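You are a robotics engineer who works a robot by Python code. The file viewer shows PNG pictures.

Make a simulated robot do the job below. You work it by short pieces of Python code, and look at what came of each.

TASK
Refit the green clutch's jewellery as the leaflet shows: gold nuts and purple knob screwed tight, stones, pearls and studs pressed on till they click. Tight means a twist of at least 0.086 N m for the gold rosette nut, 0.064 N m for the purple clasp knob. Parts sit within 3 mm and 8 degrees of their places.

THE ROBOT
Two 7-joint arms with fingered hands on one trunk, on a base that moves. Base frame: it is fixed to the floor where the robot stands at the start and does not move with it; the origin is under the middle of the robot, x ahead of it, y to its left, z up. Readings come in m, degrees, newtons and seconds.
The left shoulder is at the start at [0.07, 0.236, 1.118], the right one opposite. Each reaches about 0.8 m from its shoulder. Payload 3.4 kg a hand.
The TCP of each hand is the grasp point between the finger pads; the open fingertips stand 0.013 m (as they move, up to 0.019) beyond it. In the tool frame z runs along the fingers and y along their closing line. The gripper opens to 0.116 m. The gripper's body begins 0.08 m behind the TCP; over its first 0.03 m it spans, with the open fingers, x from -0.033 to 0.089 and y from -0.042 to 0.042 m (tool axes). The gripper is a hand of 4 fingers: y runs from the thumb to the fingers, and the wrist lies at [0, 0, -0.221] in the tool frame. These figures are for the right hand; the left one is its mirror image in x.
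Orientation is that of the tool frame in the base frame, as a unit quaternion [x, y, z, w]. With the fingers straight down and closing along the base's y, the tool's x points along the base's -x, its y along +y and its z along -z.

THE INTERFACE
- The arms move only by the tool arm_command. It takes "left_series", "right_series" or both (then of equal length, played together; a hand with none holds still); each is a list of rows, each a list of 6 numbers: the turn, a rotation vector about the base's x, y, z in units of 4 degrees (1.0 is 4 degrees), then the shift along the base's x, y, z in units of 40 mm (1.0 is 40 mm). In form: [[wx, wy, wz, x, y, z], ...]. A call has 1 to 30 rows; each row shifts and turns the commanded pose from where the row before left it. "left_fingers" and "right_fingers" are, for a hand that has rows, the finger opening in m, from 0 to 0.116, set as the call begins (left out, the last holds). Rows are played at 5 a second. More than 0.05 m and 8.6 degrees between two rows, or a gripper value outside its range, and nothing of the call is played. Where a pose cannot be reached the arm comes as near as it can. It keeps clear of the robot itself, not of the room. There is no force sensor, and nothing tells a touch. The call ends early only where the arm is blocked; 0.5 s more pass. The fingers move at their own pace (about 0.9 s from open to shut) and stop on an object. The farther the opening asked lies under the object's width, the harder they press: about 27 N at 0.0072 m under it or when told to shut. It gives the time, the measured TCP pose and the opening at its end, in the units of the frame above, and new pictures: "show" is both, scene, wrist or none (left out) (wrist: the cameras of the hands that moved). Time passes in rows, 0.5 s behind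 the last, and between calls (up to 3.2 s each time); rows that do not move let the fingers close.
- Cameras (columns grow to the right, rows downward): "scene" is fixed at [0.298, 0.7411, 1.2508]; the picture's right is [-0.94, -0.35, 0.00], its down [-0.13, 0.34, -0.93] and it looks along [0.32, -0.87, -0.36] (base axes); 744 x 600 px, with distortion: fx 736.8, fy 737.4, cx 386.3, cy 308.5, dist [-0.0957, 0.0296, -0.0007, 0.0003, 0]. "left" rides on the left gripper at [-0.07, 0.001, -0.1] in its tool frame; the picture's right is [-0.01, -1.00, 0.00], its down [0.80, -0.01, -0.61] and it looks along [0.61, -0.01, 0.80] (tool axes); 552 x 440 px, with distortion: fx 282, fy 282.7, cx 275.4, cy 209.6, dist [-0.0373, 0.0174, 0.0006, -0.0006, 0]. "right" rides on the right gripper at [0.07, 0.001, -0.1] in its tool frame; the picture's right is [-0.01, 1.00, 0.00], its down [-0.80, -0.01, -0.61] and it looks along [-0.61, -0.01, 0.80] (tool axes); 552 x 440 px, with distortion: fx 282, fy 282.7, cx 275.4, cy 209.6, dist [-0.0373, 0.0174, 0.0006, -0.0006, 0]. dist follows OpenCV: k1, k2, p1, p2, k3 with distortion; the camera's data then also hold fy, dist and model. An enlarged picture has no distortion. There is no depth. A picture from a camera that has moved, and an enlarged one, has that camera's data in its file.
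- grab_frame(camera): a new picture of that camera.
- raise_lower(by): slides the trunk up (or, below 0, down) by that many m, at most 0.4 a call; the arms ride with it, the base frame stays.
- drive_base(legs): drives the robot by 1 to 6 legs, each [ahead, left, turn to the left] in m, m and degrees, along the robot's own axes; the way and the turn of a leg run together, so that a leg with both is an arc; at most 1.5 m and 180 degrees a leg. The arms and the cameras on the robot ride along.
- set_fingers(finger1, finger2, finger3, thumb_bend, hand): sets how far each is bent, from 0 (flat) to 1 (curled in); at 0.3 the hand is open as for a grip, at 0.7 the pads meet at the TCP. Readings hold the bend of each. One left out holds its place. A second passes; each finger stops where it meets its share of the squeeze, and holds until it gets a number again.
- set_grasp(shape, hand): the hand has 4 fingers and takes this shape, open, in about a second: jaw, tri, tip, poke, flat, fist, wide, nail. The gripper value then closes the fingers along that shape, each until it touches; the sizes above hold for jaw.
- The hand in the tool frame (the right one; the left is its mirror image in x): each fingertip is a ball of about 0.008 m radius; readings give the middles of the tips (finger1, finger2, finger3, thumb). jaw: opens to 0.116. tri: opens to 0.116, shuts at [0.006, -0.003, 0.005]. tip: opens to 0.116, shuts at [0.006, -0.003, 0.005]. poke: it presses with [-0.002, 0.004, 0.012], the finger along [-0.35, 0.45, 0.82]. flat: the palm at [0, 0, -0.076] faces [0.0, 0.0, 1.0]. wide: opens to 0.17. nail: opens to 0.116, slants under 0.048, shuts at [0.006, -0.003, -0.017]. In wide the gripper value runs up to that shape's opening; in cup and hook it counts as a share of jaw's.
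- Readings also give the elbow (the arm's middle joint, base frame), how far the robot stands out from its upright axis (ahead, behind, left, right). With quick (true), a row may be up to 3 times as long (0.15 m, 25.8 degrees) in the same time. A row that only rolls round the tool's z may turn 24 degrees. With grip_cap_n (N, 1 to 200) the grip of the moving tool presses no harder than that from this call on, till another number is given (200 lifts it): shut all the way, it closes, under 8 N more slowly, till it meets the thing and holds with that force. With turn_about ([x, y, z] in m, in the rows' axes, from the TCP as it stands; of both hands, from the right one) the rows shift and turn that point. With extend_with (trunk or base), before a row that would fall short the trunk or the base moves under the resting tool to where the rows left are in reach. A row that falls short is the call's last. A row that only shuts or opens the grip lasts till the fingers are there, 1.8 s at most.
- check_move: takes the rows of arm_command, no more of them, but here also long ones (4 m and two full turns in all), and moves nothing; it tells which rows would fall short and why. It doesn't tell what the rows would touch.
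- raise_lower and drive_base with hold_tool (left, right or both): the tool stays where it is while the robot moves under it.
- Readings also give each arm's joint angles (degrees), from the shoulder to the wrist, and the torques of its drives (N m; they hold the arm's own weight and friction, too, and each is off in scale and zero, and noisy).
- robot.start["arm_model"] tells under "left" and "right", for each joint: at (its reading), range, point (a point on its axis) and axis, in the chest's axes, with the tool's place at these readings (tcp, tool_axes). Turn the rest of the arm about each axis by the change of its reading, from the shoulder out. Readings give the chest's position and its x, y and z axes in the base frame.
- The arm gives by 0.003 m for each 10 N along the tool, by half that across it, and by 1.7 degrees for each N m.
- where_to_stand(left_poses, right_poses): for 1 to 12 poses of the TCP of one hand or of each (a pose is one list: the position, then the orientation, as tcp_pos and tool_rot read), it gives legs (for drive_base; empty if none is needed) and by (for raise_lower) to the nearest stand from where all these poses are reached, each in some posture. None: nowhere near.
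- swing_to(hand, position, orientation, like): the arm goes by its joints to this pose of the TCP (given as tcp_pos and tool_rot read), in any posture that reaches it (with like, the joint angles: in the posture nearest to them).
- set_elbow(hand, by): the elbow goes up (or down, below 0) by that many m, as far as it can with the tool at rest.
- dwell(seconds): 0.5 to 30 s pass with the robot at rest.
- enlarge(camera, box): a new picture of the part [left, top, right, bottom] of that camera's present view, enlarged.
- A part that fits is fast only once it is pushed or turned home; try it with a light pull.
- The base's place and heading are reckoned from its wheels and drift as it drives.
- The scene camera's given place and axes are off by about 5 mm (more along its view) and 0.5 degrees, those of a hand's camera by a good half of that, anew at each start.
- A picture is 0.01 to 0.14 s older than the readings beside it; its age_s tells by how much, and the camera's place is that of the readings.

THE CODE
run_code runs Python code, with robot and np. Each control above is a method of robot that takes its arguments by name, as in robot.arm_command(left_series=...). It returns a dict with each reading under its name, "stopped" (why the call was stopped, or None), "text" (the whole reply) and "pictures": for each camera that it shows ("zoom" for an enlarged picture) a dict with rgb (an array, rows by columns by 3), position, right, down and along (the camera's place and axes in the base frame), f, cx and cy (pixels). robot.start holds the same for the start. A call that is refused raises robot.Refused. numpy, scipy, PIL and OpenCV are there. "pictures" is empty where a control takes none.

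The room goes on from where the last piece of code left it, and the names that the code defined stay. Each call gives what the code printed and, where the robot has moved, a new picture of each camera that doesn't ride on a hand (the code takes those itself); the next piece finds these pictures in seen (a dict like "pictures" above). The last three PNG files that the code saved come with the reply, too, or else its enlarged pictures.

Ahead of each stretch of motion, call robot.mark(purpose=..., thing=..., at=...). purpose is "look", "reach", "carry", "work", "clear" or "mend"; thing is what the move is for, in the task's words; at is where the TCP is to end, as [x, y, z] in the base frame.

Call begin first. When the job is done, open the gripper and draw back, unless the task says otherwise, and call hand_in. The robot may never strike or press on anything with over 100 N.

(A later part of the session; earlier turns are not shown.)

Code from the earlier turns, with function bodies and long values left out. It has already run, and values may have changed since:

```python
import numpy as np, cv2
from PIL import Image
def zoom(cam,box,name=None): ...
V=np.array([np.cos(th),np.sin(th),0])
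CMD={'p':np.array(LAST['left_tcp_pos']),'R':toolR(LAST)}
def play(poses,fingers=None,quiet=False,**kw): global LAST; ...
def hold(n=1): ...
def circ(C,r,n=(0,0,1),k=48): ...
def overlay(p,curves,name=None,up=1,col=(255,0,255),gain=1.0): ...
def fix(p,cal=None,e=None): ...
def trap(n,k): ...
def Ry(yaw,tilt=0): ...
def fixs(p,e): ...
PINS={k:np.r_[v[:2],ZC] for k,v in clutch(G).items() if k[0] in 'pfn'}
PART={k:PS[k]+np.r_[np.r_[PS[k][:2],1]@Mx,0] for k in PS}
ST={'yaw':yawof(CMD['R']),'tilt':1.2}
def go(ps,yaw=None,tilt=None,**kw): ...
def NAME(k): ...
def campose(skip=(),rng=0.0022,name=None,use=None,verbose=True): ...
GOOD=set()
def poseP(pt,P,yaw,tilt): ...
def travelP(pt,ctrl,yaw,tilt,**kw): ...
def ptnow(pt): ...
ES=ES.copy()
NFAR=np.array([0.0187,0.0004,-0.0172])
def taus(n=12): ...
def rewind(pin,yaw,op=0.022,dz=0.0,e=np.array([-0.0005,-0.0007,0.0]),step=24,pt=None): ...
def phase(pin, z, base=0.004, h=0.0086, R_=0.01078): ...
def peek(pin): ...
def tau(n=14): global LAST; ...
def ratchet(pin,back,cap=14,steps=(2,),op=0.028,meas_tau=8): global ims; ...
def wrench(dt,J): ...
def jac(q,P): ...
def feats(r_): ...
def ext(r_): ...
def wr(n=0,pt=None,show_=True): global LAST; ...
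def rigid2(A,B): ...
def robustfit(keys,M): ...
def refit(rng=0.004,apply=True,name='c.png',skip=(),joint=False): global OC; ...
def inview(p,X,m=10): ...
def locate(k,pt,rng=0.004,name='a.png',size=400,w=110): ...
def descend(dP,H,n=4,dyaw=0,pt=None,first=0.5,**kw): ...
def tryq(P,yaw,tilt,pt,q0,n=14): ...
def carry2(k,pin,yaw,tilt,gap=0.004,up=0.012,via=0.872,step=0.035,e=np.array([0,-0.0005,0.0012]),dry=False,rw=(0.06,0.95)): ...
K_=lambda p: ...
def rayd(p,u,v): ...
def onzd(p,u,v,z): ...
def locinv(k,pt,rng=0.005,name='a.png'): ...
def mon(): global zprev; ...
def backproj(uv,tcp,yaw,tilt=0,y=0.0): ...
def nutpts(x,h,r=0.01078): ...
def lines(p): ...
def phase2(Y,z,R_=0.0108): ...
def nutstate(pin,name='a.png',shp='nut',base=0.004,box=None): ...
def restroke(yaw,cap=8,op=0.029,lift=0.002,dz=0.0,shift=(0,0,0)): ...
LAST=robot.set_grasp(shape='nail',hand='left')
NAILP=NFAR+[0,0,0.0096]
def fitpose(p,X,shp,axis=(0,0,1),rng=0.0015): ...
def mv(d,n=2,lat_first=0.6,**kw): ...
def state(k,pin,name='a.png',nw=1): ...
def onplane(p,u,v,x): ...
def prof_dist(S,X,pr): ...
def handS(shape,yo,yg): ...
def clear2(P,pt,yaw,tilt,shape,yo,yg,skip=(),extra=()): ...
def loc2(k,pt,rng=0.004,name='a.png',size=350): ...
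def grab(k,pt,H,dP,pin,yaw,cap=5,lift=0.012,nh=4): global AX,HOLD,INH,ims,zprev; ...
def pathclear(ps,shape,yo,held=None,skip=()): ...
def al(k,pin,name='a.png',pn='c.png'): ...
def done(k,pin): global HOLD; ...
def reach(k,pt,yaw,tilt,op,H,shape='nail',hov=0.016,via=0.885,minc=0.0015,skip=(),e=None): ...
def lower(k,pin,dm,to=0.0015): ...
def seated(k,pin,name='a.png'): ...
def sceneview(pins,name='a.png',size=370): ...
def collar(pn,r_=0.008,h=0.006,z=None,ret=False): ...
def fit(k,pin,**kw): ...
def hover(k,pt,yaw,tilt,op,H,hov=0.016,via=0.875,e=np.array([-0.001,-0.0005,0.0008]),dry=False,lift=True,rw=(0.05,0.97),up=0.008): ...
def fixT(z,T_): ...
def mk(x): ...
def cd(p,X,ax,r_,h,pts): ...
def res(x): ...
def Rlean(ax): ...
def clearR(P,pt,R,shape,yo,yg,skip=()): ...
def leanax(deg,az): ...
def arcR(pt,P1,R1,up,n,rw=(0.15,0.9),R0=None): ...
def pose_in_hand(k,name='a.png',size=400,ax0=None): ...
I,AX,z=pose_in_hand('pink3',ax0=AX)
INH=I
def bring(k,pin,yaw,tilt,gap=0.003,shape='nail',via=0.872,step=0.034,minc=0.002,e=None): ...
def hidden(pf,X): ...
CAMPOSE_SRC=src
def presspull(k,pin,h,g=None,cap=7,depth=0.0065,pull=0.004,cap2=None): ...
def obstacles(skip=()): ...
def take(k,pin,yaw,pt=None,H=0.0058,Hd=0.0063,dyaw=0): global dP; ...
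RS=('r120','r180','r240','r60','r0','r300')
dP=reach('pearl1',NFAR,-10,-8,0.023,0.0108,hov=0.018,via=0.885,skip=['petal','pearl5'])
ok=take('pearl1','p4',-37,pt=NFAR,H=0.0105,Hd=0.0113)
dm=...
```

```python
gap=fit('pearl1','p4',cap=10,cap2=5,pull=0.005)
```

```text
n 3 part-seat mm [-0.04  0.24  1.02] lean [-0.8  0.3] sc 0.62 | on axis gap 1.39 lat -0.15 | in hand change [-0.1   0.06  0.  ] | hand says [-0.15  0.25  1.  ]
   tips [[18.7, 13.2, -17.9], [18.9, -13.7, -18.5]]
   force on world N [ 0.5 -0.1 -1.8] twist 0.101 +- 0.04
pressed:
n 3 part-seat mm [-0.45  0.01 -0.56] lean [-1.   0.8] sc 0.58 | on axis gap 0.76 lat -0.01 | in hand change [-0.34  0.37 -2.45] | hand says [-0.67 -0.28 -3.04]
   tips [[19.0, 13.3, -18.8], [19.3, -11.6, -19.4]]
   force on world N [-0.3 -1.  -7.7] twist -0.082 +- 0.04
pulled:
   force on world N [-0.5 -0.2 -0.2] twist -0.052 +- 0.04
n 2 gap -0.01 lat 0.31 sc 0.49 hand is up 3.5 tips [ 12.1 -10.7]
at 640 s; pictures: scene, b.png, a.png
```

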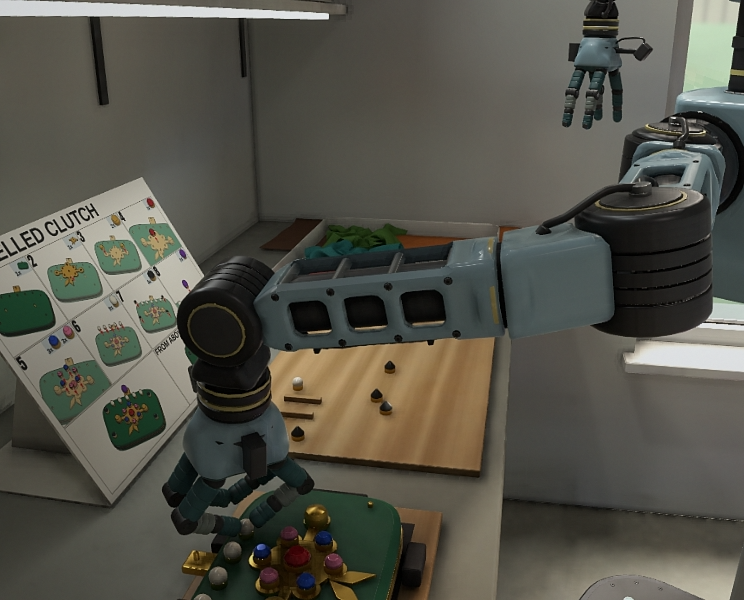

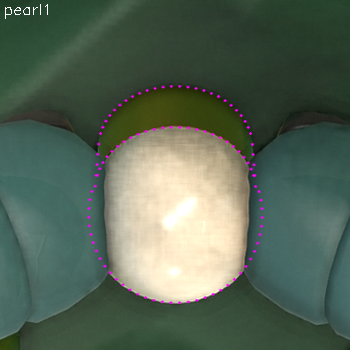

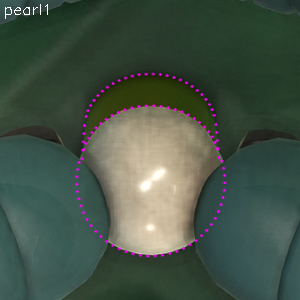

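```python
done('pearl1','p4')
print([(y,round(clear2(PART['pearl2']+[0,0,0.0105],NFAR,y,-8,'nail',0.0195,0.013,skip=['pearl2'])[0]*1e3,1)) for y in range(-70,0,10)])
dP=reach('pearl2',NFAR,-50,-8,0.023,0.0108,hov=0.018,via=0.88,skip=['petal','pearl1'])
if dP is not None: M=refit(joint=True,skip=RS); print({k:np.round((M[k]-PINS[k])*1e3,2).tolist() for k in M})
```

```text
[(-70, np.float64(17.1)), (-60, np.float64(14.2)), (-50, np.float64(10.9)), (-40, np.float64(7.6)), (-30, np.float64(3.9)), (-20, np.float64(1.2)), (-10, np.float64(0.3))]
rows 12 clear (0.005, 'clutch', 1)
t 644.2 tcp [0.7318, -0.0731, 0.8022] err mm [-2.6  0.8  1. ] rot err [-0.06 -0.18  0.47] yaw -49.5 open 0.023 stop None
   q [85.4, 68.9, -101.0, 93.8, -92.0, 66.7, -96.3] tau [8.29, 0.77, 5.67, -0.46, 0.05, -0.07, 0.05] elb z 1.1071 chest z 1.1191
pearl2 moved [-0.1 -0.7  0. ] sc 0.68 pinch-part [-2.1  1.2 26.7] in tool [ -1.4  -0.8 -26.7] (reading dz 0.0 size dz 0.4 )
all shift mm [ 0.22 -0.02] turn 0.08 {'p1': 0.15, 'p2': 0.06, 'p3': 0.02, 'p4': 0.15, 'p5': 0.19, 'fR': 0.09, 'nR': 0.08, 'rc': 0.31}
{'p1': [-0.02, 0.15, 0.0], 'p2': [0.05, 0.03, 0.0], 'p3': [0.01, 0.02, -0.0], 'p4': [0.07, -0.13, -0.0], 'p5': [-0.12, 0.14, 0.0], 'fR': [-0.03, 0.09, 0.0], 'nR': [-0.08, -0.01, 0.0], 'rc': [0.11, -0.29, 0.0]}
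at 644 s; pictures: scene, a.png, c.png
```

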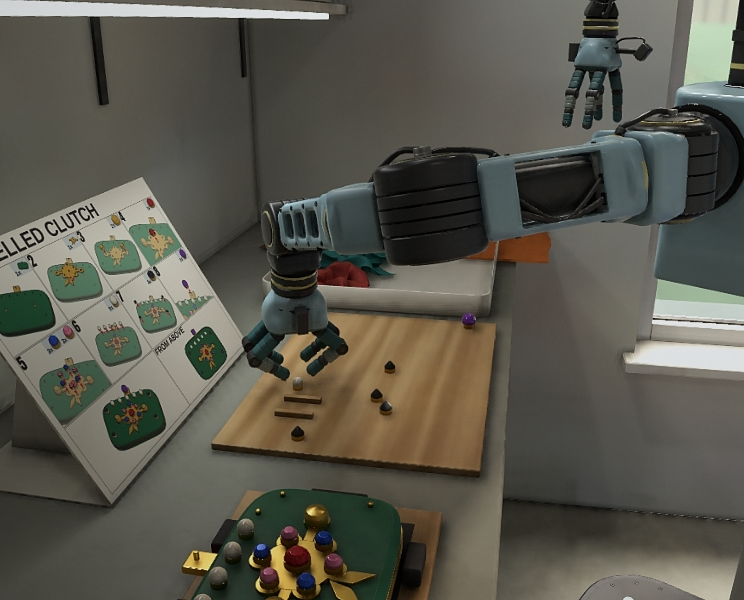

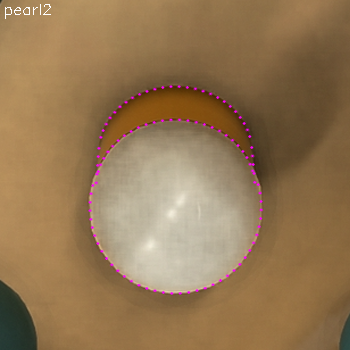

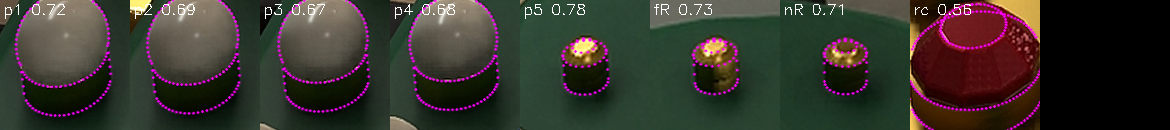

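```python
ok=take('pearl2','p5',-48,pt=NFAR,H=0.0105,Hd=0.0113); print(ok)
if ok and np.hypot(*(AX-Ry(0,-8).T@[0,0,1])[:2])<0.1: dm=bring('pearl2','p5',-48,-8)
```

```text
pearl2 moved [ 1.7 -1.1  0. ] sc 0.62 pinch-part [ 0.1  0.3 11.8] in tool [ -1.5   0.3 -11.7] (reading dz 1.5 size dz -0.5 )
tips [[19.0, 12.6, -18.2], [19.2, -13.0, -18.0]]
pearl2 moved [-3.3  0.2  0. ] sc 0.49 pinch-part [ 0.5 -0.1 11.2] in tool [ -2.    0.3 -11. ] (reading dz -0.7 size dz 1.2 )
   t 646.7 drift None [  7.4 -19.2  12.6 -18.2 -13.  -18.   -6.8 -17.5]
   t 647.7 drift (np.float64(-1.32), np.float64(-2.45), 0.908) [  7.4 -19.2  12.3 -16.5 -13.1 -17.1  -6.8 -17.5]
pearl2 in tool [20.35  0.02 -5.75] axis in tool (deg x,y) [-6.2  1.4] world lean [-0.2  2.2] score 0.57 first score 0.52
slip [-0.38 -0.07  0.41]
True
rows 15 clear (0.007, 'clutch', 15)
t 651.3 tcp [0.616, 0.2384, 0.8361] err mm [-2.3  2.8  0.2] rot err [ 0.11 -0.08  0.33] yaw -47.7 open 0.0016 stop None
   q [89.4, 111.1, -100.0, 89.3, -83.2, 74.5, -142.9] tau [0.91, -0.02, 5.8, 0.07, 0.09, -0.11, -0.01] elb z 1.1123 chest z 1.1172
[[19.6, 12.3, -16.5], [18.8, -13.1, -17.1]]
cam corr mm [ 1.26 -0.36 -1.28] mrad [-0.3 -0.3 -0.2] pins {'pearl4': 0.04}
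in hand change [-0.04  0.28  0.  ] sc 0.53 | part - pin top [-0.94 -0.27  3.03] free [-0.91 -0.3   3.1 ]
at 651 s; pictures: scene, b.png, c.png, a.png
```

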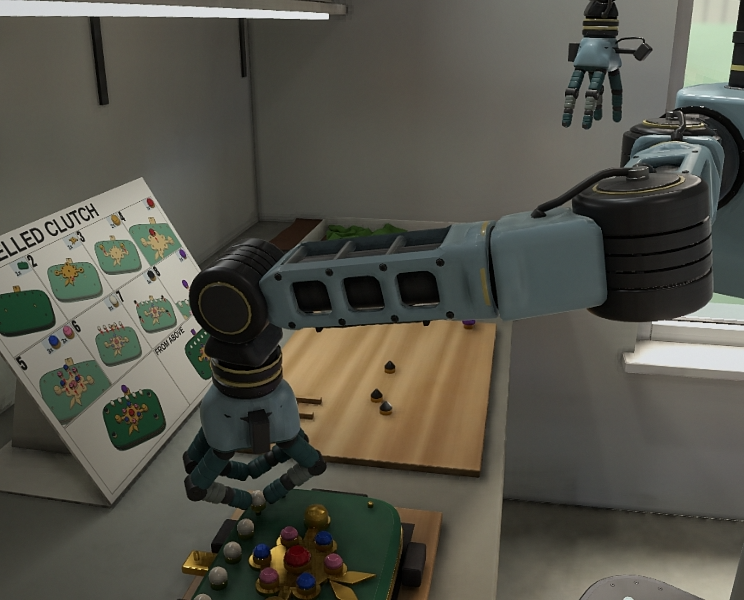

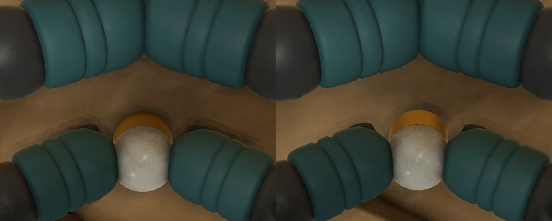

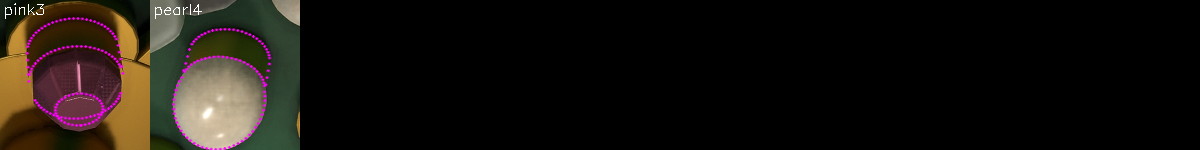

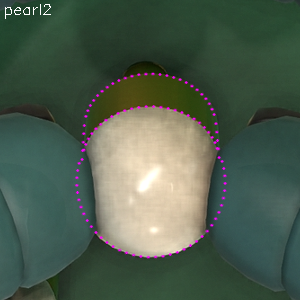

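```python
gap=fit('pearl2','p5',cap=10,cap2=5,pull=0.005)
```

```text
n 1 part-seat mm [-0.65  0.64  0.13] lean [0.4 1.6] sc 0.56 | on axis gap 1.58 lat -0.12 | in hand change [-0.07  0.13  0.04] | hand says [-0.8   0.61  0.16]
   tips [[19.6, 12.3, -16.5], [18.8, -13.1, -17.1]]
   force on world N [-0.  -0.1 -1. ] twist 0.028 +- 0.04
pressed:
n 1 part-seat mm [-0.48  0.57 -1.22] lean [-0.6  1.4] sc 0.55 | on axis gap -0.16 lat -0.08 | in hand change [-0.08  0.13 -1.99] | hand says [-0.43  0.36 -3.2 ]
   tips [[19.5, 11.5, -18.6], [19.4, -12.8, -17.9]]
   force on world N [ 0.2 -0.8 -6.8] twist -0.047 +- 0.04
pulled:
   force on world N [-0.1  0.4  0.4] twist -0.004 +- 0.04
n 2 gap 0.15 lat -0.33 sc 0.46 hand is up 4.1 tips [  9.7 -10.9]
at 654 s; pictures: scene, b.png, a.png
```

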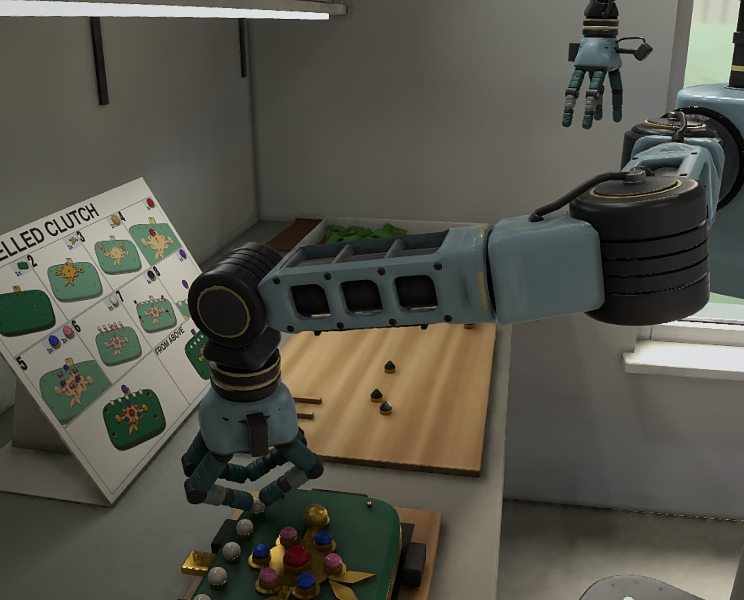

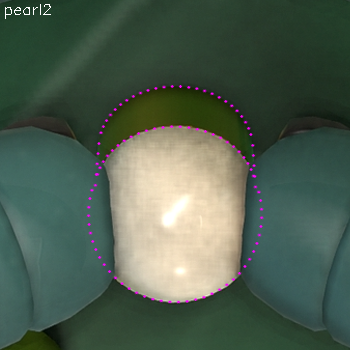

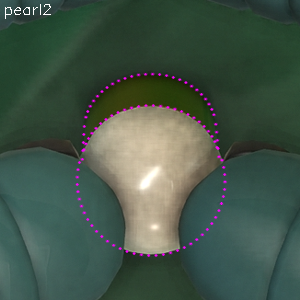

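```python
done('pearl2','p5')
for pn in ['fR','fL','nL','nR']:
    print(pn,[(y,round(float(clear2(PINS[pn]+[0,0,0.004],NAILP,y,-8,'nail',0.018,0.011,skip=[pn])[0])*1e3)) for y in range(-80,260,20)])
for k in ['stud1','stud2','stud3','stud4']:
    print(k,[(y,round(clear2(PART[k]+[0,0,0.005],NAILP,y,-8,'nail',0.019,0.011,skip=[k])[0]*1e3)) for y in range(-80,220,20)])
```

```text
fR [(-80, 14), (-60, 8), (-40, 1), (-20, -3), (0, 1), (20, 6), (40, -3), (60, -7), (80, -7), (100, -6), (120, -1), (140, 1), (160, -2), (180, -3), (200, 1), (220, 9), (240, 4)]
fL [(-80, -6), (-60, -7), (-40, -7), (-20, -3), (0, 6), (20, 0), (40, -4), (60, 1), (80, 8), (100, 14), (120, 6), (140, 4), (160, 10), (180, 2), (200, -2), (220, -2), (240, 1)]
nL [(-80, 3), (-60, -1), (-40, 1), (-20, 1), (0, -3), (20, 1), (40, 9), (60, 4), (80, 6), (100, 16), (120, 27), (140, 34), (160, 34), (180, 26), (200, 13), (220, 7), (240, 4)]
nR [(-80, 17), (-60, 6), (-40, 4), (-20, 10), (0, 2), (20, -2), (40, 1), (60, 1), (80, -2), (100, 2), (120, 10), (140, 4), (160, 6), (180, 12), (200, 25), (220, 34), (240, 34)]
stud1 [(-80, 71), (-60, 65), (-40, 50), (-20, 34), (0, 24), (20, 28), (40, 22), (60, 30), (80, 34), (100, 38), (120, 33), (140, 29), (160, 21), (180, 27), (200, 24)]
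stud2 [(-80, 14), (-60, 19), (-40, 19), (-20, 14), (0, 8), (20, 3), (40, 0), (60, 5), (80, 4), (100, -3), (120, -4), (140, -4), (160, -4), (180, 3), (200, 5)]
stud3 [(-80, -3), (-60, -4), (-40, -4), (-20, -4), (0, 3), (20, 5), (40, 0), (60, 2), (80, 8), (100, 14), (120, 19), (140, 19), (160, 14), (180, 8), (200, 3)]
stud4 [(-80, 8), (-60, 5), (-40, 5), (-20, 10), (0, 15), (20, 13), (40, 15), (60, 19), (80, 29), (100, 40), (120, 36), (140, 28), (160, 18), (180, 14), (200, 14)]
at 654 s; pictures: none, as the robot has not moved
```

```python
dP=reach('stud4',NAILP,-10,-8,0.022,0.005,hov=0.018,via=0.875,skip=['petal','pearl2'])
if dP is not None: M=refit(joint=True,skip=RS); print({k:np.round((M[k]-PINS[k])*1e3,2).tolist() for k in M})
```

```text
rows 9 clear (0.0064, 'clutch', 1)
t 656.5 tcp [0.6809, 0.0549, 0.8074] err mm [-1.   1.2  2.5] rot err [0.11 0.16 0.35] yaw -9.7 open 0.0221 stop None
   q [81.2, 91.9, -97.0, 105.6, -97.5, 67.4, -66.1] tau [4.25, 1.72, 5.13, -0.37, -0.02, -0.14, 0.14] elb z 1.1077 chest z 1.1169
stud4 moved [-0.8 -2.2  0. ] sc 0.59 pinch-part [-0.8  2.2 22.7] in tool [ -2.    2.1 -22.7] (reading dz -0.3 size dz 0.2 )
all shift mm [0.52 0.17] turn 0.29 {'p1': 0.17, 'p2': 0.1, 'p3': 0.02, 'p4': 0.08, 'p5': 0.14, 'fR': 0.18, 'nR': 0.15, 'rc': 0.23}
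{'p1': [-0.01, 0.17, 0.0], 'p2': [-0.0, 0.1, 0.0], 'p3': [0.02, 0.02, -0.0], 'p4': [0.05, -0.06, -0.0], 'p5': [0.05, -0.13, 0.0], 'fR': [-0.03, 0.18, 0.0], 'nR': [-0.14, -0.06, 0.0], 'rc': [0.07, -0.22, 0.0]}
at 657 s; pictures: scene, a.png, c.png
```

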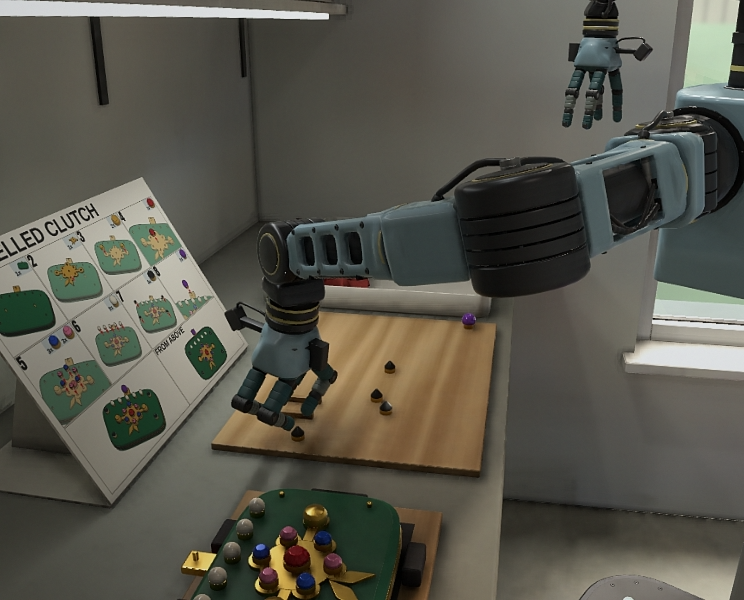

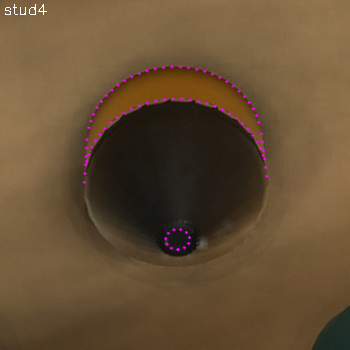

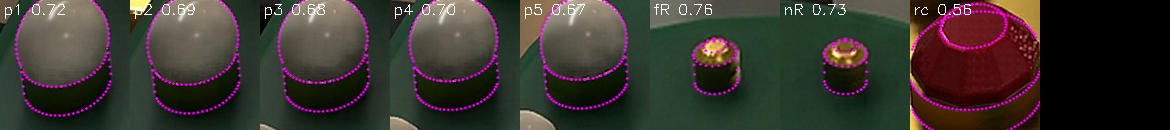

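```python
ok=take('stud4','fR',-60,H=0.0048,Hd=0.0055); print(ok)
```

```text
stud4 moved [0.9 0.4 0. ] sc 0.6 pinch-part [0.3 0.4 5.1] in tool [-1.   0.4 -5.1] (reading dz 1.1 size dz -0.2 )
tips [[19.0, 11.2, -17.2], [19.7, -11.2, -18.1]]
stud4 moved [ 0.  -0.1  0. ] sc 0.59 pinch-part [0.1 0.2 5.6] in tool [-0.8  0.2 -5.6] (reading dz 1.1 size dz -0.2 )
   t 659.5 drift None [  6.7 -19.   11.2 -17.2 -11.2 -18.1  -6.1 -17.7]
   t 660.4 drift (np.float64(0.08), np.float64(-2.08), 0.921) [  6.7 -19.   11.2 -17.2 -11.2 -18.1  -6.1 -17.7]
stud4 in tool [18.99  0.27 -1.92] axis in tool (deg x,y) [-4.5 -0.7] world lean [-3.4 -0.1] score 0.67 first score 0.59
slip [-0.53  0.04  0.1 ]
True
at 660 s; pictures: scene, b.png, a.png
```

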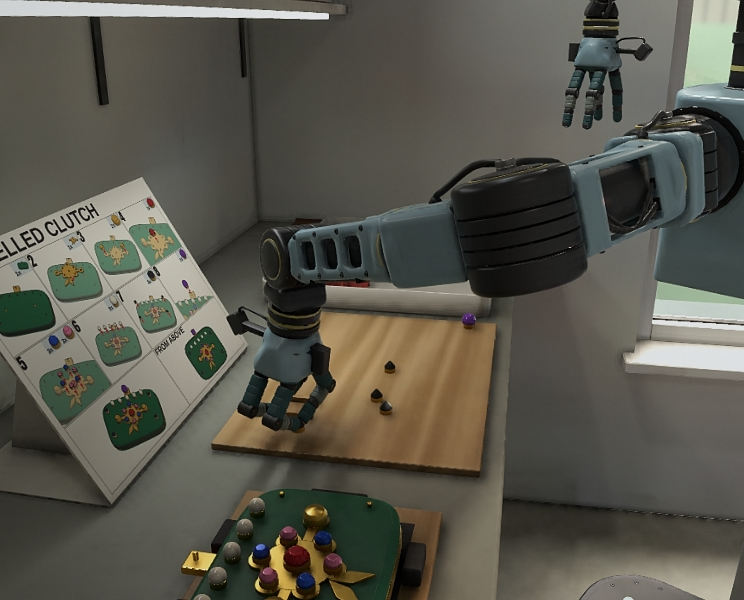

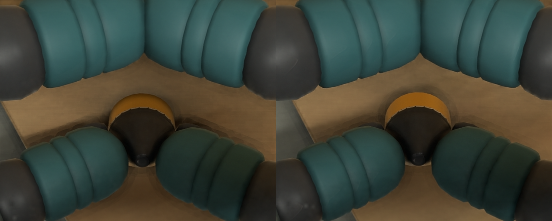

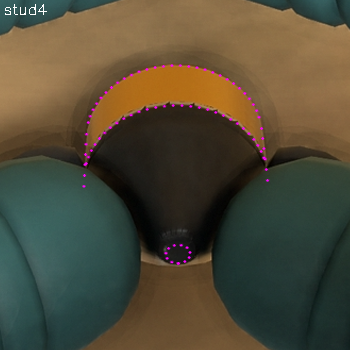

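```python
dm=bring('stud4','fR',-60,-6,via=0.865)
```

```text
rows 10 clear (0.007, 'clutch', 10)
t 663.4 tcp [0.6063, 0.2056, 0.842] err mm [0.  3.8 3.1] rot err [ 0.01 -0.23  0.15] yaw -59.9 open 0.0001 stop None
   q [83.0, 112.2, -94.6, 97.4, -83.8, 75.2, -147.8] tau [1.45, 0.81, 5.64, -0.56, 0.07, -0.07, 0.14] elb z 1.1213 chest z 1.1145
[[19.0, 11.2, -17.2], [19.7, -11.2, -18.1]]
cam corr mm [-0.36 -1.38 -1.09] mrad [-0.5 -0.   0.2] pins {'pink3': 0.17, 'pearl4': 0.02}
in hand change [-0.24  0.01  0.03] sc 0.61 | part - pin top [0.82 1.46 4.32] free [0.82 1.48 4.29]
at 664 s; pictures: scene, c.png, a.png
```

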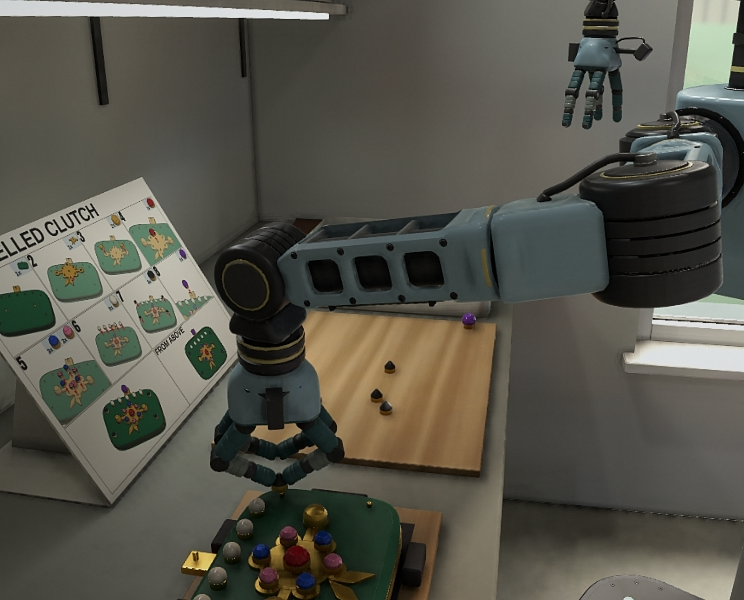

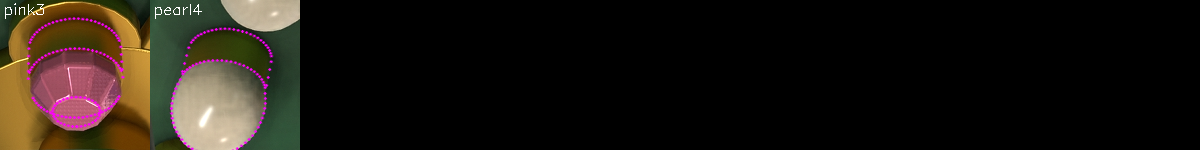

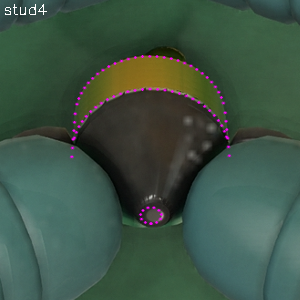

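```python
gap=fit('stud4','fR',cap=7,pull=0.0055)
```

```text
n 1 part-seat mm [-1.12 -0.23  0.3 ] lean [-1.7 -1.3] sc 0.66 | on axis gap 0.99 lat 1.21 | in hand change [1.92 0.06 2.24] | hand says [-0.34 -1.72  2.72]
   tips [[19.0, 11.2, -17.2], [19.7, -11.2, -18.1]]
   force on world N [-1.5 -0.2 -2.7] twist -0.045 +- 0.04
pressed:
n 1 part-seat mm [-1.42  2.63 -4.19] lean [-2.4  3.2] sc 0.62 | on axis gap 0.96 lat -0.06 | in hand change [1.52 0.41 1.31] | hand says [-1.09  1.22 -2.74]
   tips [[19.2, 11.2, -17.7], [18.9, -10.0, -18.4]]
   force on world N [ 0.  -2.  -9.7] twist 0.092 +- 0.04
pulled:
   force on world N [ 0.4 -0.5  1.7] twist -0.034 +- 0.04
n 1 gap 0.71 lat 0.74 sc 0.52 hand is up 1.4 tips [ 11.5 -11.1]
at 666 s; pictures: scene, b.png, a.png
```

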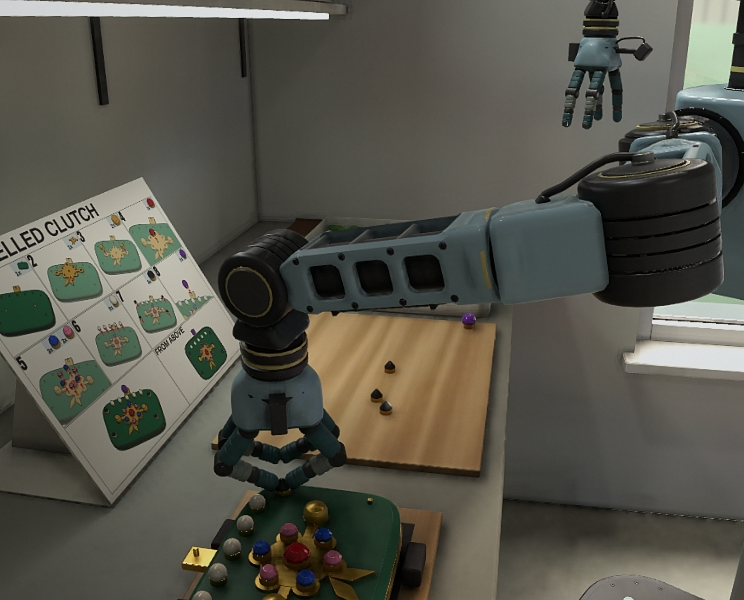

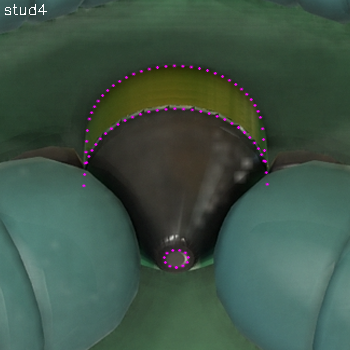

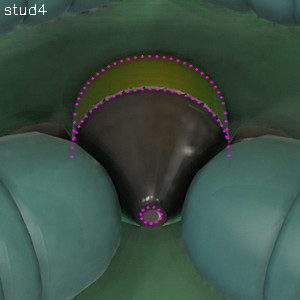

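```python
M=refit(joint=True,skip=RS+('fR',),apply=False); print({k:np.round((M[k]-PINS[k])*1e3,2).tolist() for k in M})
zs=fixs(zoom('scene',[220,450,344,550]),ES); overlay(zs,[circ(PINS['fR'],0.008),circ(PINS['p5'],0.007)],'a.png',gain=1.8);
```

```text
all shift mm [ 1.88 -3.68] turn -0.35 {'p2': 0.27, 'p3': 0.34, 'rc': 0.21}
{'p1': [1.91, -3.03, 0.0], 'p2': [2.07, -3.61, 0.0], 'p3': [2.18, -4.14, 0.0], 'p4': [2.37, -4.88, 0.0], 'p5': [2.49, -5.56, 0.0], 'nR': [1.41, -4.81, 0.0], 'rc': [1.65, -3.6, 0.0]}
at 666 s; pictures: c.png, a.png
```

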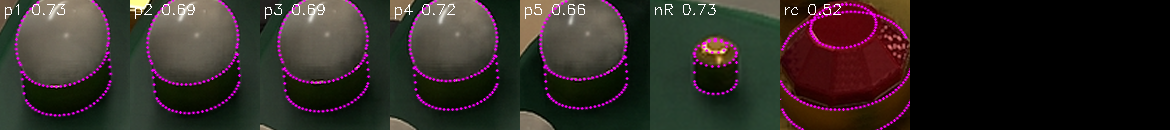

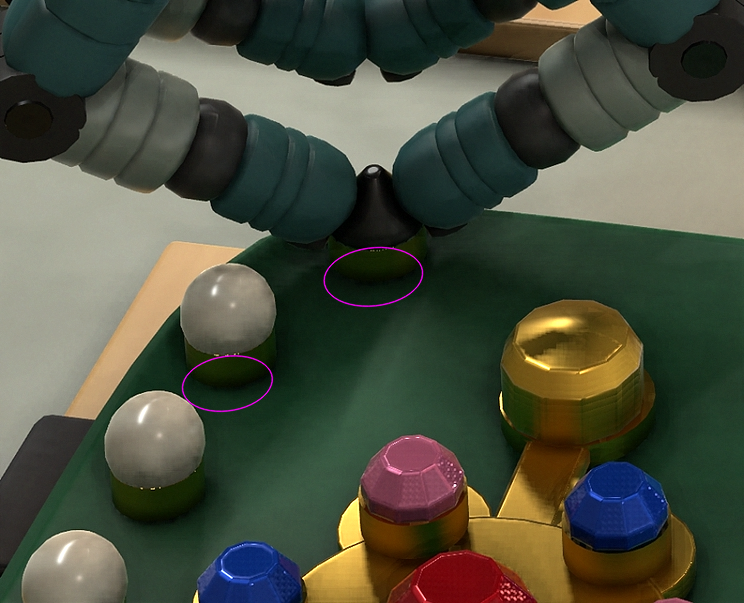

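```python
r=mv([0,0,-0.0062],n=2); wr(0,INH)
M=refit(joint=True,skip=RS+('fR',),apply=False); print({k:np.round((M[k]-PINS[k])*1e3,2).tolist() for k in M})
```

```text
t 667.2 tcp [0.6058, 0.2012, 0.8311] err mm [-0.4  0.4  2.5] rot err [ 0.11 -0.29  0.16] yaw -59.9 open 0.0 stop None
   q [81.6, 111.7, -95.6, 97.7, -83.6, 72.8, -147.5] tau [0.33, 1.3, 4.69, -1.31, -0.2, 0.33, 0.14] elb z 1.1227 chest z 1.1158
   force on world N [-1.5  1.4 -1.9] twist 0.064 +- 0.04
all shift mm [ 1.21 -2.41] turn -0.32 {'p1': 0.16, 'p2': 0.07, 'p3': 0.06, 'p4': 0.1, 'p5': 0.09, 'nR': 0.22, 'rc': 0.24}
{'p1': [1.49, -2.42, 0.0], 'p2': [1.4, -2.51, 0.0], 'p3': [1.3, -2.63, 0.0], 'p4': [1.14, -2.72, 0.0], 'p5': [0.97, -2.73, 0.0], 'nR': [0.56, -1.95, 0.0], 'rc': [1.16, -2.54, -0.0]}
at 667 s; pictures: scene, c.png
```

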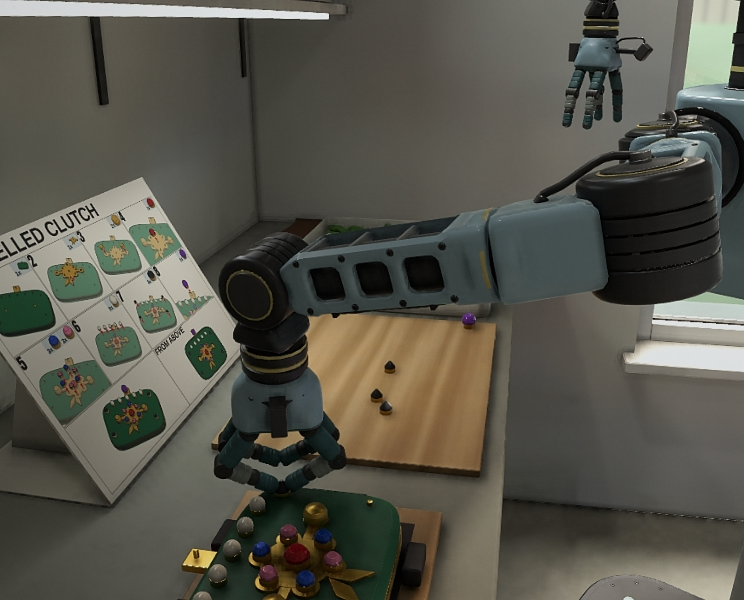

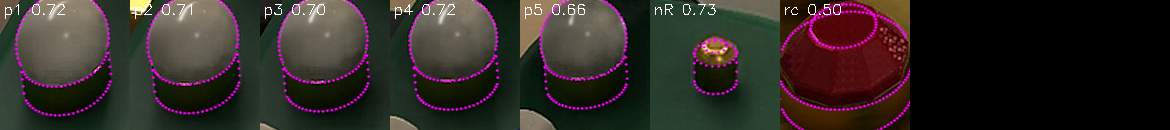

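```python
M=refit(joint=True,skip=RS+('fR',),name=None); done('stud4','fR')
def hover(k,pt,yaw,tilt,op,H,hov=0.016,via=0.875,e=np.array([-0.001,-0.0005,0.0008]),dry=False,lift=True,rw=(0.05,0.97),up=0.008):
    X=PART[k]+[0,0,H]; pa=ptnow(pt); t=np.array(LAST['left_fingertips']); held=t[1,1]-t[2,1]>0.0215
    if held: up=0.013
    p0=pa+[0,0,up]; end=X+[0,0,hov]-e; mid=(p0+end)/2; mid[2]=via-0.012; mid+=V*max(0,0.58-mid@V)
    ctrl=[p0]+([np.r_[p0[:2],max(via+0.025,p0[2])]] if lift else [])+[mid,np.r_[end[:2],via-0.01],end]
    ps=(hold(2) if held else [])+[(CMD['p']+[0,0,up],CMD['R'])]+travelP(pt,ctrl,yaw,tilt,k=2,rot_window=rw)
    if dry: return ps
    robot.mark(purpose='reach',thing=NAME(k),at=[float(x) for x in poseP(pt,X,yaw,tilt)[0]])
    return go(ps,yaw,tilt,fingers=op)
print(LAST['left_fingertips'])
dP=reach('stud1',NAILP,40,-6,0.022,0.005,hov=0.018,via=0.875,skip=['petal','stud4'],minc=0.001)
if dP is not None: M=refit(joint=True,skip=RS); print({k:np.round((M[k]-PINS[k])*1e3,2).tolist() for k in M}); Image.fromarray(np.hstack([collar('fR',0.008),collar('p5',0.007)])).save('b.png')
```

```text
all shift mm [ 1.21 -2.41] turn -0.32 {'p1': 0.16, 'p2': 0.07, 'p3': 0.06, 'p4': 0.12, 'p5': 0.09, 'nR': 0.22, 'rc': 0.23}
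[[-0.0188, 0.0059, -0.0193], [0.0188, 0.0115, -0.0166], [0.0183, -0.0108, -0.0167], [-0.0192, -0.0063, -0.019]]
rows 19 clear (0.0019, 'clutch', 2)
t 673.0 tcp [0.6349, -0.14, 0.8057] err mm [-2.8  1.8  1.5] rot err [0.21 0.1  0.18] yaw 40.2 open 0.0222 stop None
   q [77.2, 64.4, -92.3, 115.6, -106.8, 82.3, 21.5] tau [7.42, 0.79, 5.36, 0.46, 0.01, 0.05, -0.06] elb z 1.0847 chest z 1.1174
stud1 moved [ 1.3 -1.3  0. ] sc 0.58 pinch-part [-1.4  1.6 21. ] in tool [ -2.2   2.1 -20.8] (reading dz 0.6 size dz 0.4 )
all shift mm [ 0.05 -0.14] turn 0.08 {'p1': 0.24, 'p2': 0.19, 'p3': 0.09, 'p4': 0.03, 'p5': 0.09, 'fR': 0.35, 'nR': 0.11, 'rc': 0.24}
{'p1': [-0.04, 0.23, 0.0], 'p2': [-0.04, 0.19, 0.0], 'p3': [-0.0, 0.09, 0.0], 'p4': [-0.0, 0.03, 0.0], 'p5': [0.05, -0.08, 0.0], 'fR': [-0.01, -0.35, 0.0], 'nR': [-0.04, 0.1, -0.0], 'rc': [0.09, -0.22, 0.0]}
at 673 s; pictures: scene, a.png, c.png, b.png
```

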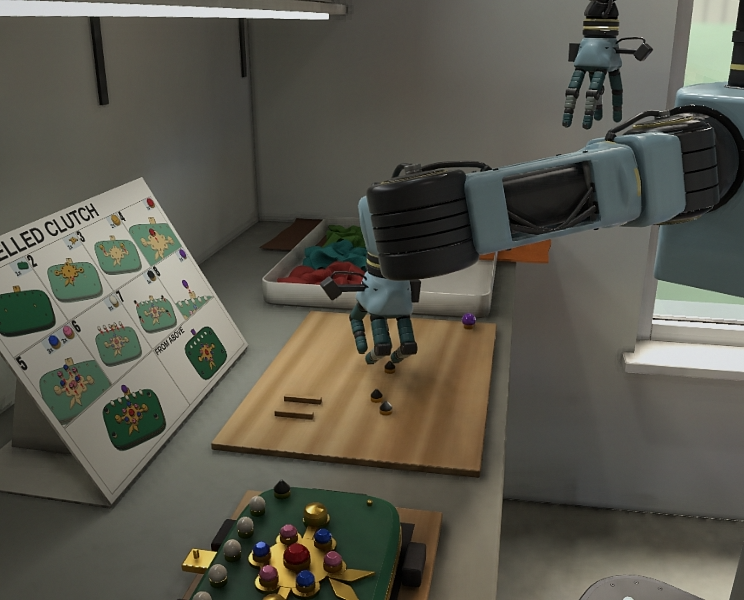

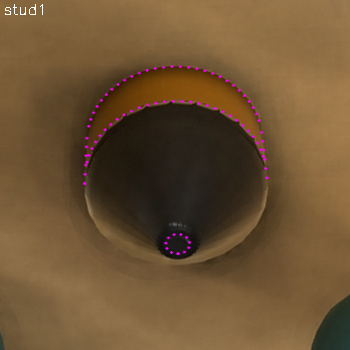

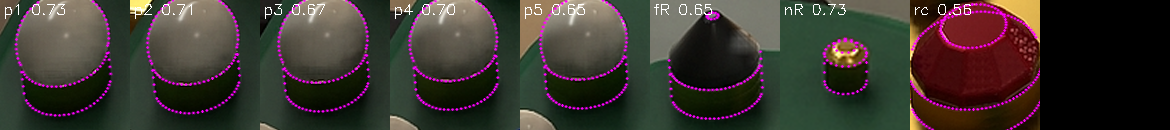

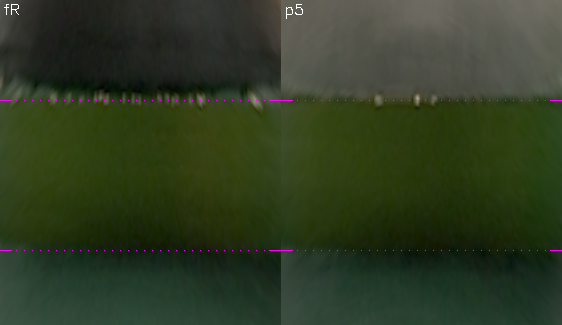

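```python
ok=take('stud1','fL',90,H=0.0048,Hd=0.0055); print(ok)
if ok and np.hypot(*(AX-Ry(0,-6).T@[0,0,1])[:2])<0.1: dm=bring('stud1','fL',90,-6)
```

```text
stud1 moved [-1.2  0.7  0. ] sc 0.59 pinch-part [ 0.7 -0.8  5.4] in tool [-0.6 -1.  -5.3] (reading dz -0.2 size dz 0.4 )
tips [[19.2, 11.0, -16.8], [18.1, -11.0, -16.4]]
stud1 moved [ 0.3 -0.6  0. ] sc 0.59 pinch-part [-0.3  0.1  4.8] in tool [-0.4  0.2 -4.8] (reading dz 0.9 size dz -0.0 )
   t 675.5 drift None [  6.4 -18.8  11.  -16.8 -11.  -16.4  -7.2 -18.6]
   t 676.4 drift (np.float64(0.93), np.float64(-0.0), 0.864) [  6.4 -18.8  11.  -16.8 -11.  -16.4  -7.2 -18.6]
stud1 in tool [19.18  0.15 -2.04] axis in tool (deg x,y) [-2.2 -0.9] world lean [-2.3 -3.2] score 0.69 first score 0.6
slip [ 0.12 -0.02  0.73]
True
rows 21 clear (0.007, 'clutch', 21)
t 681.9 tcp [0.564, 0.4236, 0.8403] err mm [0.2 1.3 1.5] rot err [0.16 0.15 0.17] yaw 90.2 open 0.002 stop None
   q [84.5, 103.7, -100.2, 52.5, -84.7, 75.2, -33.1] tau [0.3, 1.37, 4.47, -1.36, -0.04, -0.06, 0.12] elb z 1.1181 chest z 1.1169
[[19.0, 9.5, -16.7], [18.1, -11.0, -16.4]]
cam corr mm [-0.69 -0.32  0.25] mrad [-0.1  0.1 -0.2] pins {'pearl3': 0.02}
in hand change [ 0.02 -0.29 -0.  ] sc 0.57 | part - pin top [0.72 1.86 2.57] free [0.72 1.89 2.63]
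at 682 s; pictures: scene, b.png, c.png, a.png
```

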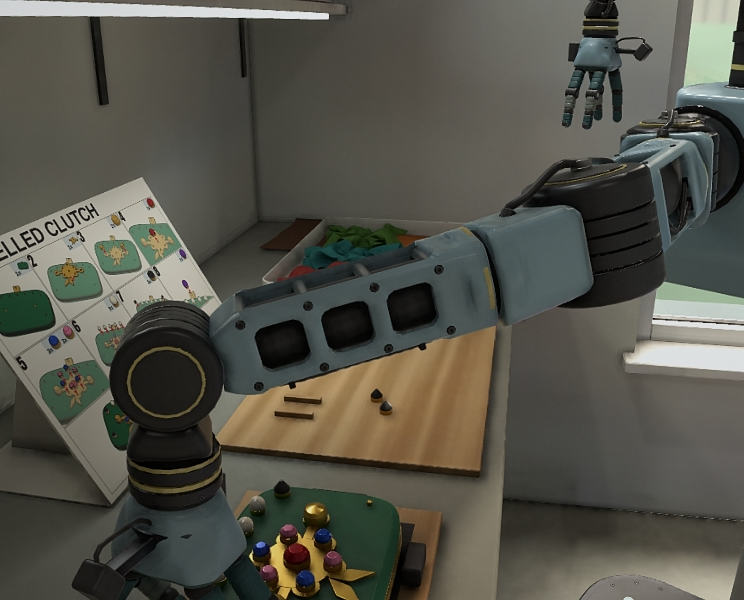

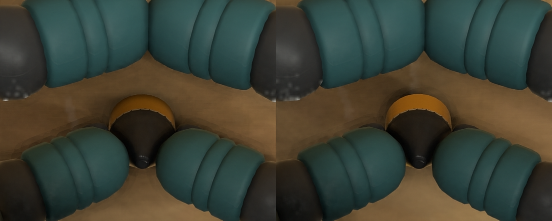

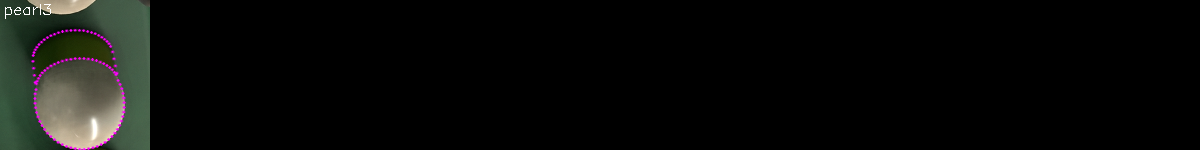

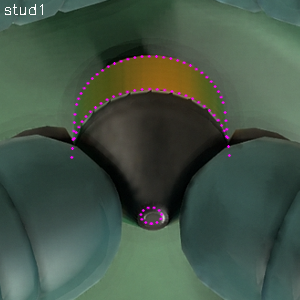

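```python
src=CAMPOSE_SRC.replace("('stone','red','pearl','spike')","('stone','red','pearl','spike','nut')").replace("kind(k)=='pearl' else 0.35","kind(k) in('pearl','spike') else 0.3").replace("kind(o[0])=='pearl' else 0.35","kind(o[0]) in('pearl','spike') else 0.3")
exec(src); CAMPOSE_SRC=src
for k in ('nutA','nutB'): (GOOD.add if isinstance(GOOD,set) else GOOD.append)(k)
dm=al('stud1','fL')
T_,n=campose(skip=['fL','clasp'],verbose=False); z=fixT(fix(zoom('left',[150,160,400,360])),T_)
overlay(z,[circ(PINS['fL'],0.0025),circ(PINS['nL'],0.0025),circ(PINS['p1'],0.007),circ(PINS['p2'],0.007),circ(PINS['sL']+[0,0,0.0167],0.0087)],'b.png',up=2,gain=1.2);
```

```text
cam corr mm [-0.69 -0.32  0.25] mrad [-0.1  0.1 -0.2] pins {'pearl3': 0.02}
in hand change [ 0.03 -0.29 -0.  ] sc 0.56 | part - pin top [0.72 1.86 2.57] free [0.74 2.19 3.11]
at 682 s; pictures: c.png, a.png, b.png
```

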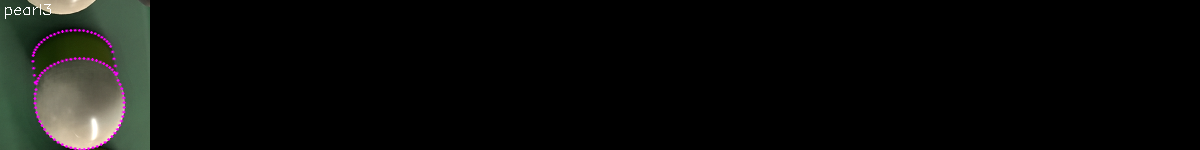

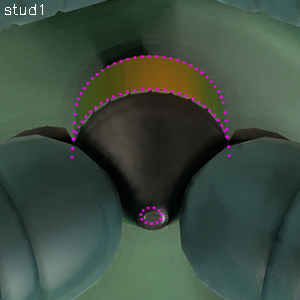

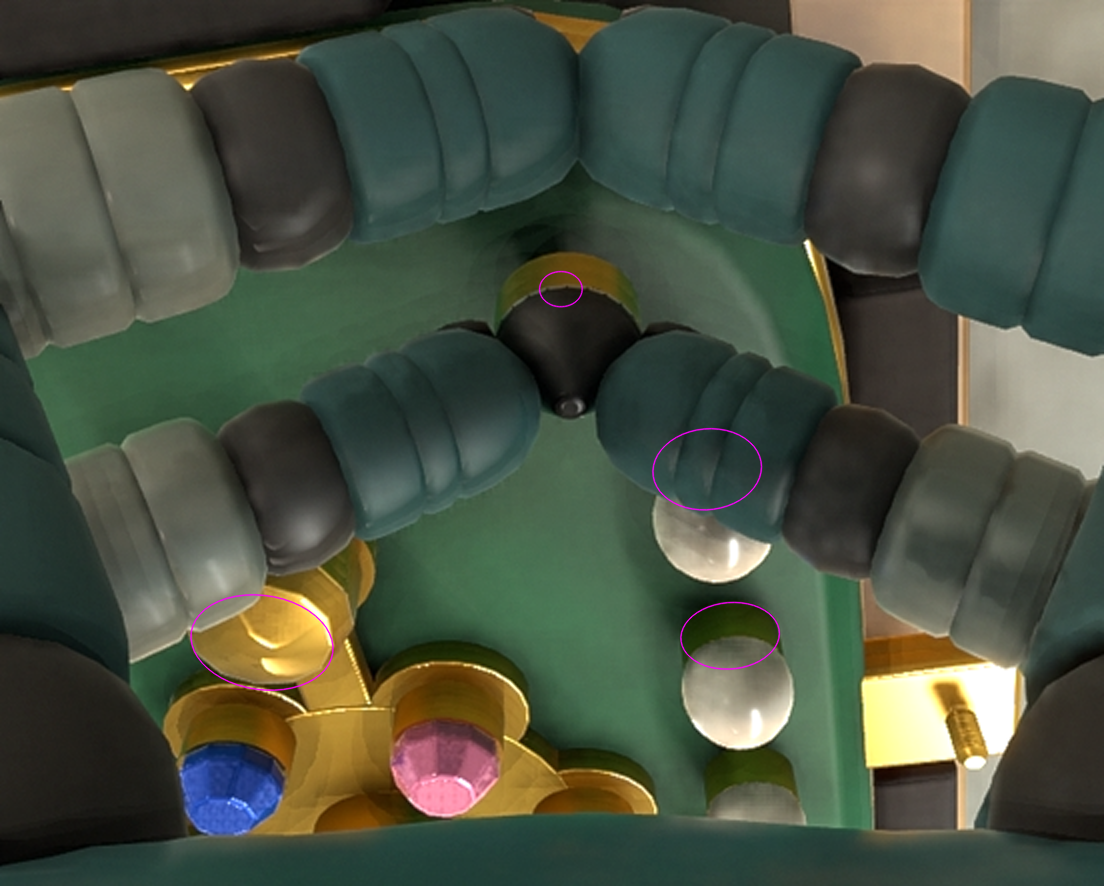

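```python
def lower(k,pin,dm,to=0.0015,tilt=None):
    d=np.r_[-0.8*dm[:2],-(dm[2]+0.005-to+0.0008)]; P0=ptnow(INH); tilt=ST['tilt'] if tilt is None else tilt; R1=Ry(ST['yaw'],tilt)
    r=play([(P0+np.r_[d[:2],d[2]*a]-R1@INH,R1) for a in trap(3,1)],quiet=True); ST['tilt']=tilt
    return state(k,pin,nw=0)
def fit(k,pin,tilt=None,**kw):
    g,h=lower(k,pin,dm,tilt=tilt)
    if np.linalg.norm(g[:2])<0.0014 and h<0.0032: return presspull(k,pin,min(h,0.002),g,**kw)
    print('NOT PRESSED')
dm=np.array([0.0008,0.0016,0.0028])
gap=fit('stud1','fL',tilt=-3,cap=7,cap2=3,depth=0.006,pull=0.003)
```

```text
n 1 part-seat mm [-0.51 -0.91  0.23] lean [0.3 0.4] sc 0.63 | on axis gap 1.32 lat -0.5 | in hand change [ 0.03 -0.33  0.46] | hand says [-0.84 -0.91  0.69]
   tips [[19.0, 9.5, -16.7], [18.1, -11.0, -16.4]]
   force on world N [-0.6 -0.3 -0.9] twist 0.019 +- 0.04
pressed:
n 1 part-seat mm [ 0.35 -1.85 -2.9 ] lean [ 0.3 -4. ] sc 0.64 | on axis gap -0.12 lat 0.36 | in hand change [ 0.68 -0.75  0.31] | hand says [-0.4  -1.19 -2.55]
   tips [[19.1, 10.4, -17.7], [19.3, -10.7, -19.1]]
   force on world N [-2.8 -4.4 -6.2] twist -0.074 +- 0.04
pulled:
   force on world N [-0.4  0.4  0. ] twist 0.031 +- 0.04
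n 1 gap -0.6 lat 0.03 sc 0.59 hand is up 1.4 tips [ 10.3 -10.3]
at 685 s; pictures: scene, b.png, a.png
```

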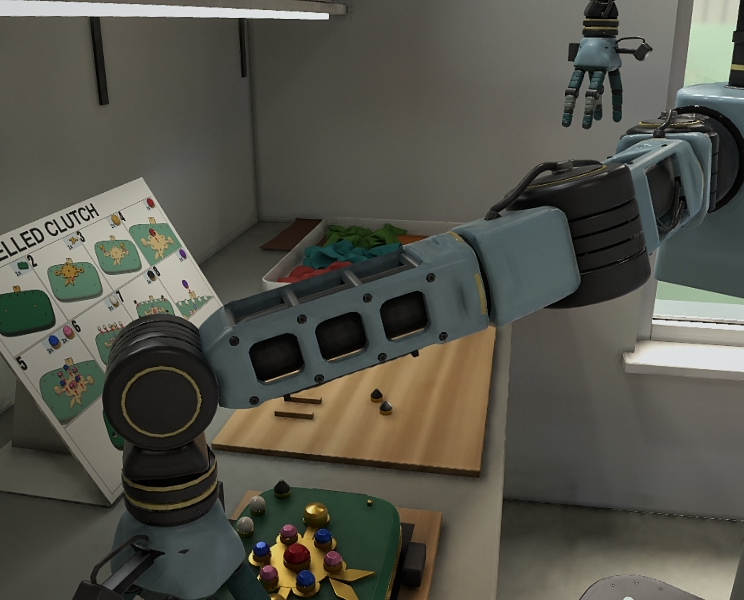

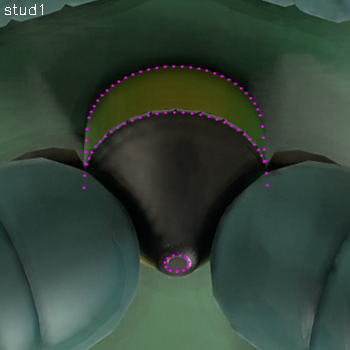

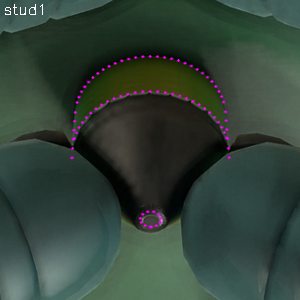

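```python
r=mv([0,0,0.004],n=2); wr(0,INH); seated('stud1','fL')
M=refit(joint=True,skip=RS+('p1','p2','p3','p4'),apply=False); print({k:np.round((M[k]-PINS[k])*1e3,2).tolist() for k in M})
```

```text
t 685.8 tcp [0.5638, 0.4236, 0.8381] err mm [0.3 2.1 1.8] rot err [0.16 0.4  0.17] yaw 90.2 open 0.0003 stop None
   q [84.5, 101.4, -101.5, 47.0, -80.2, 76.7, -37.1] tau [0.99, 1.19, 4.59, -1.29, 0.0, 0.01, 0.07] elb z 1.1148 chest z 1.117
   force on world N [-0.2 -0.1  0.5] twist 0.026 +- 0.04
n 1 gap 0.42 lat 0.1 sc 0.54 hand is up 5.8 tips [ 7.  -8.6]
all shift mm [ 0.1  -0.16] turn -0.11 {'p5': 0.07, 'fR': 0.3, 'nR': 0.14, 'rc': 0.15}
{'p5': [0.01, -0.19, 0.0], 'fR': [0.16, -0.43, 0.0], 'nR': [-0.23, -0.04, 0.0], 'rc': [-0.03, -0.04, 0.0]}
at 686 s; pictures: scene, a.png, c.png
```

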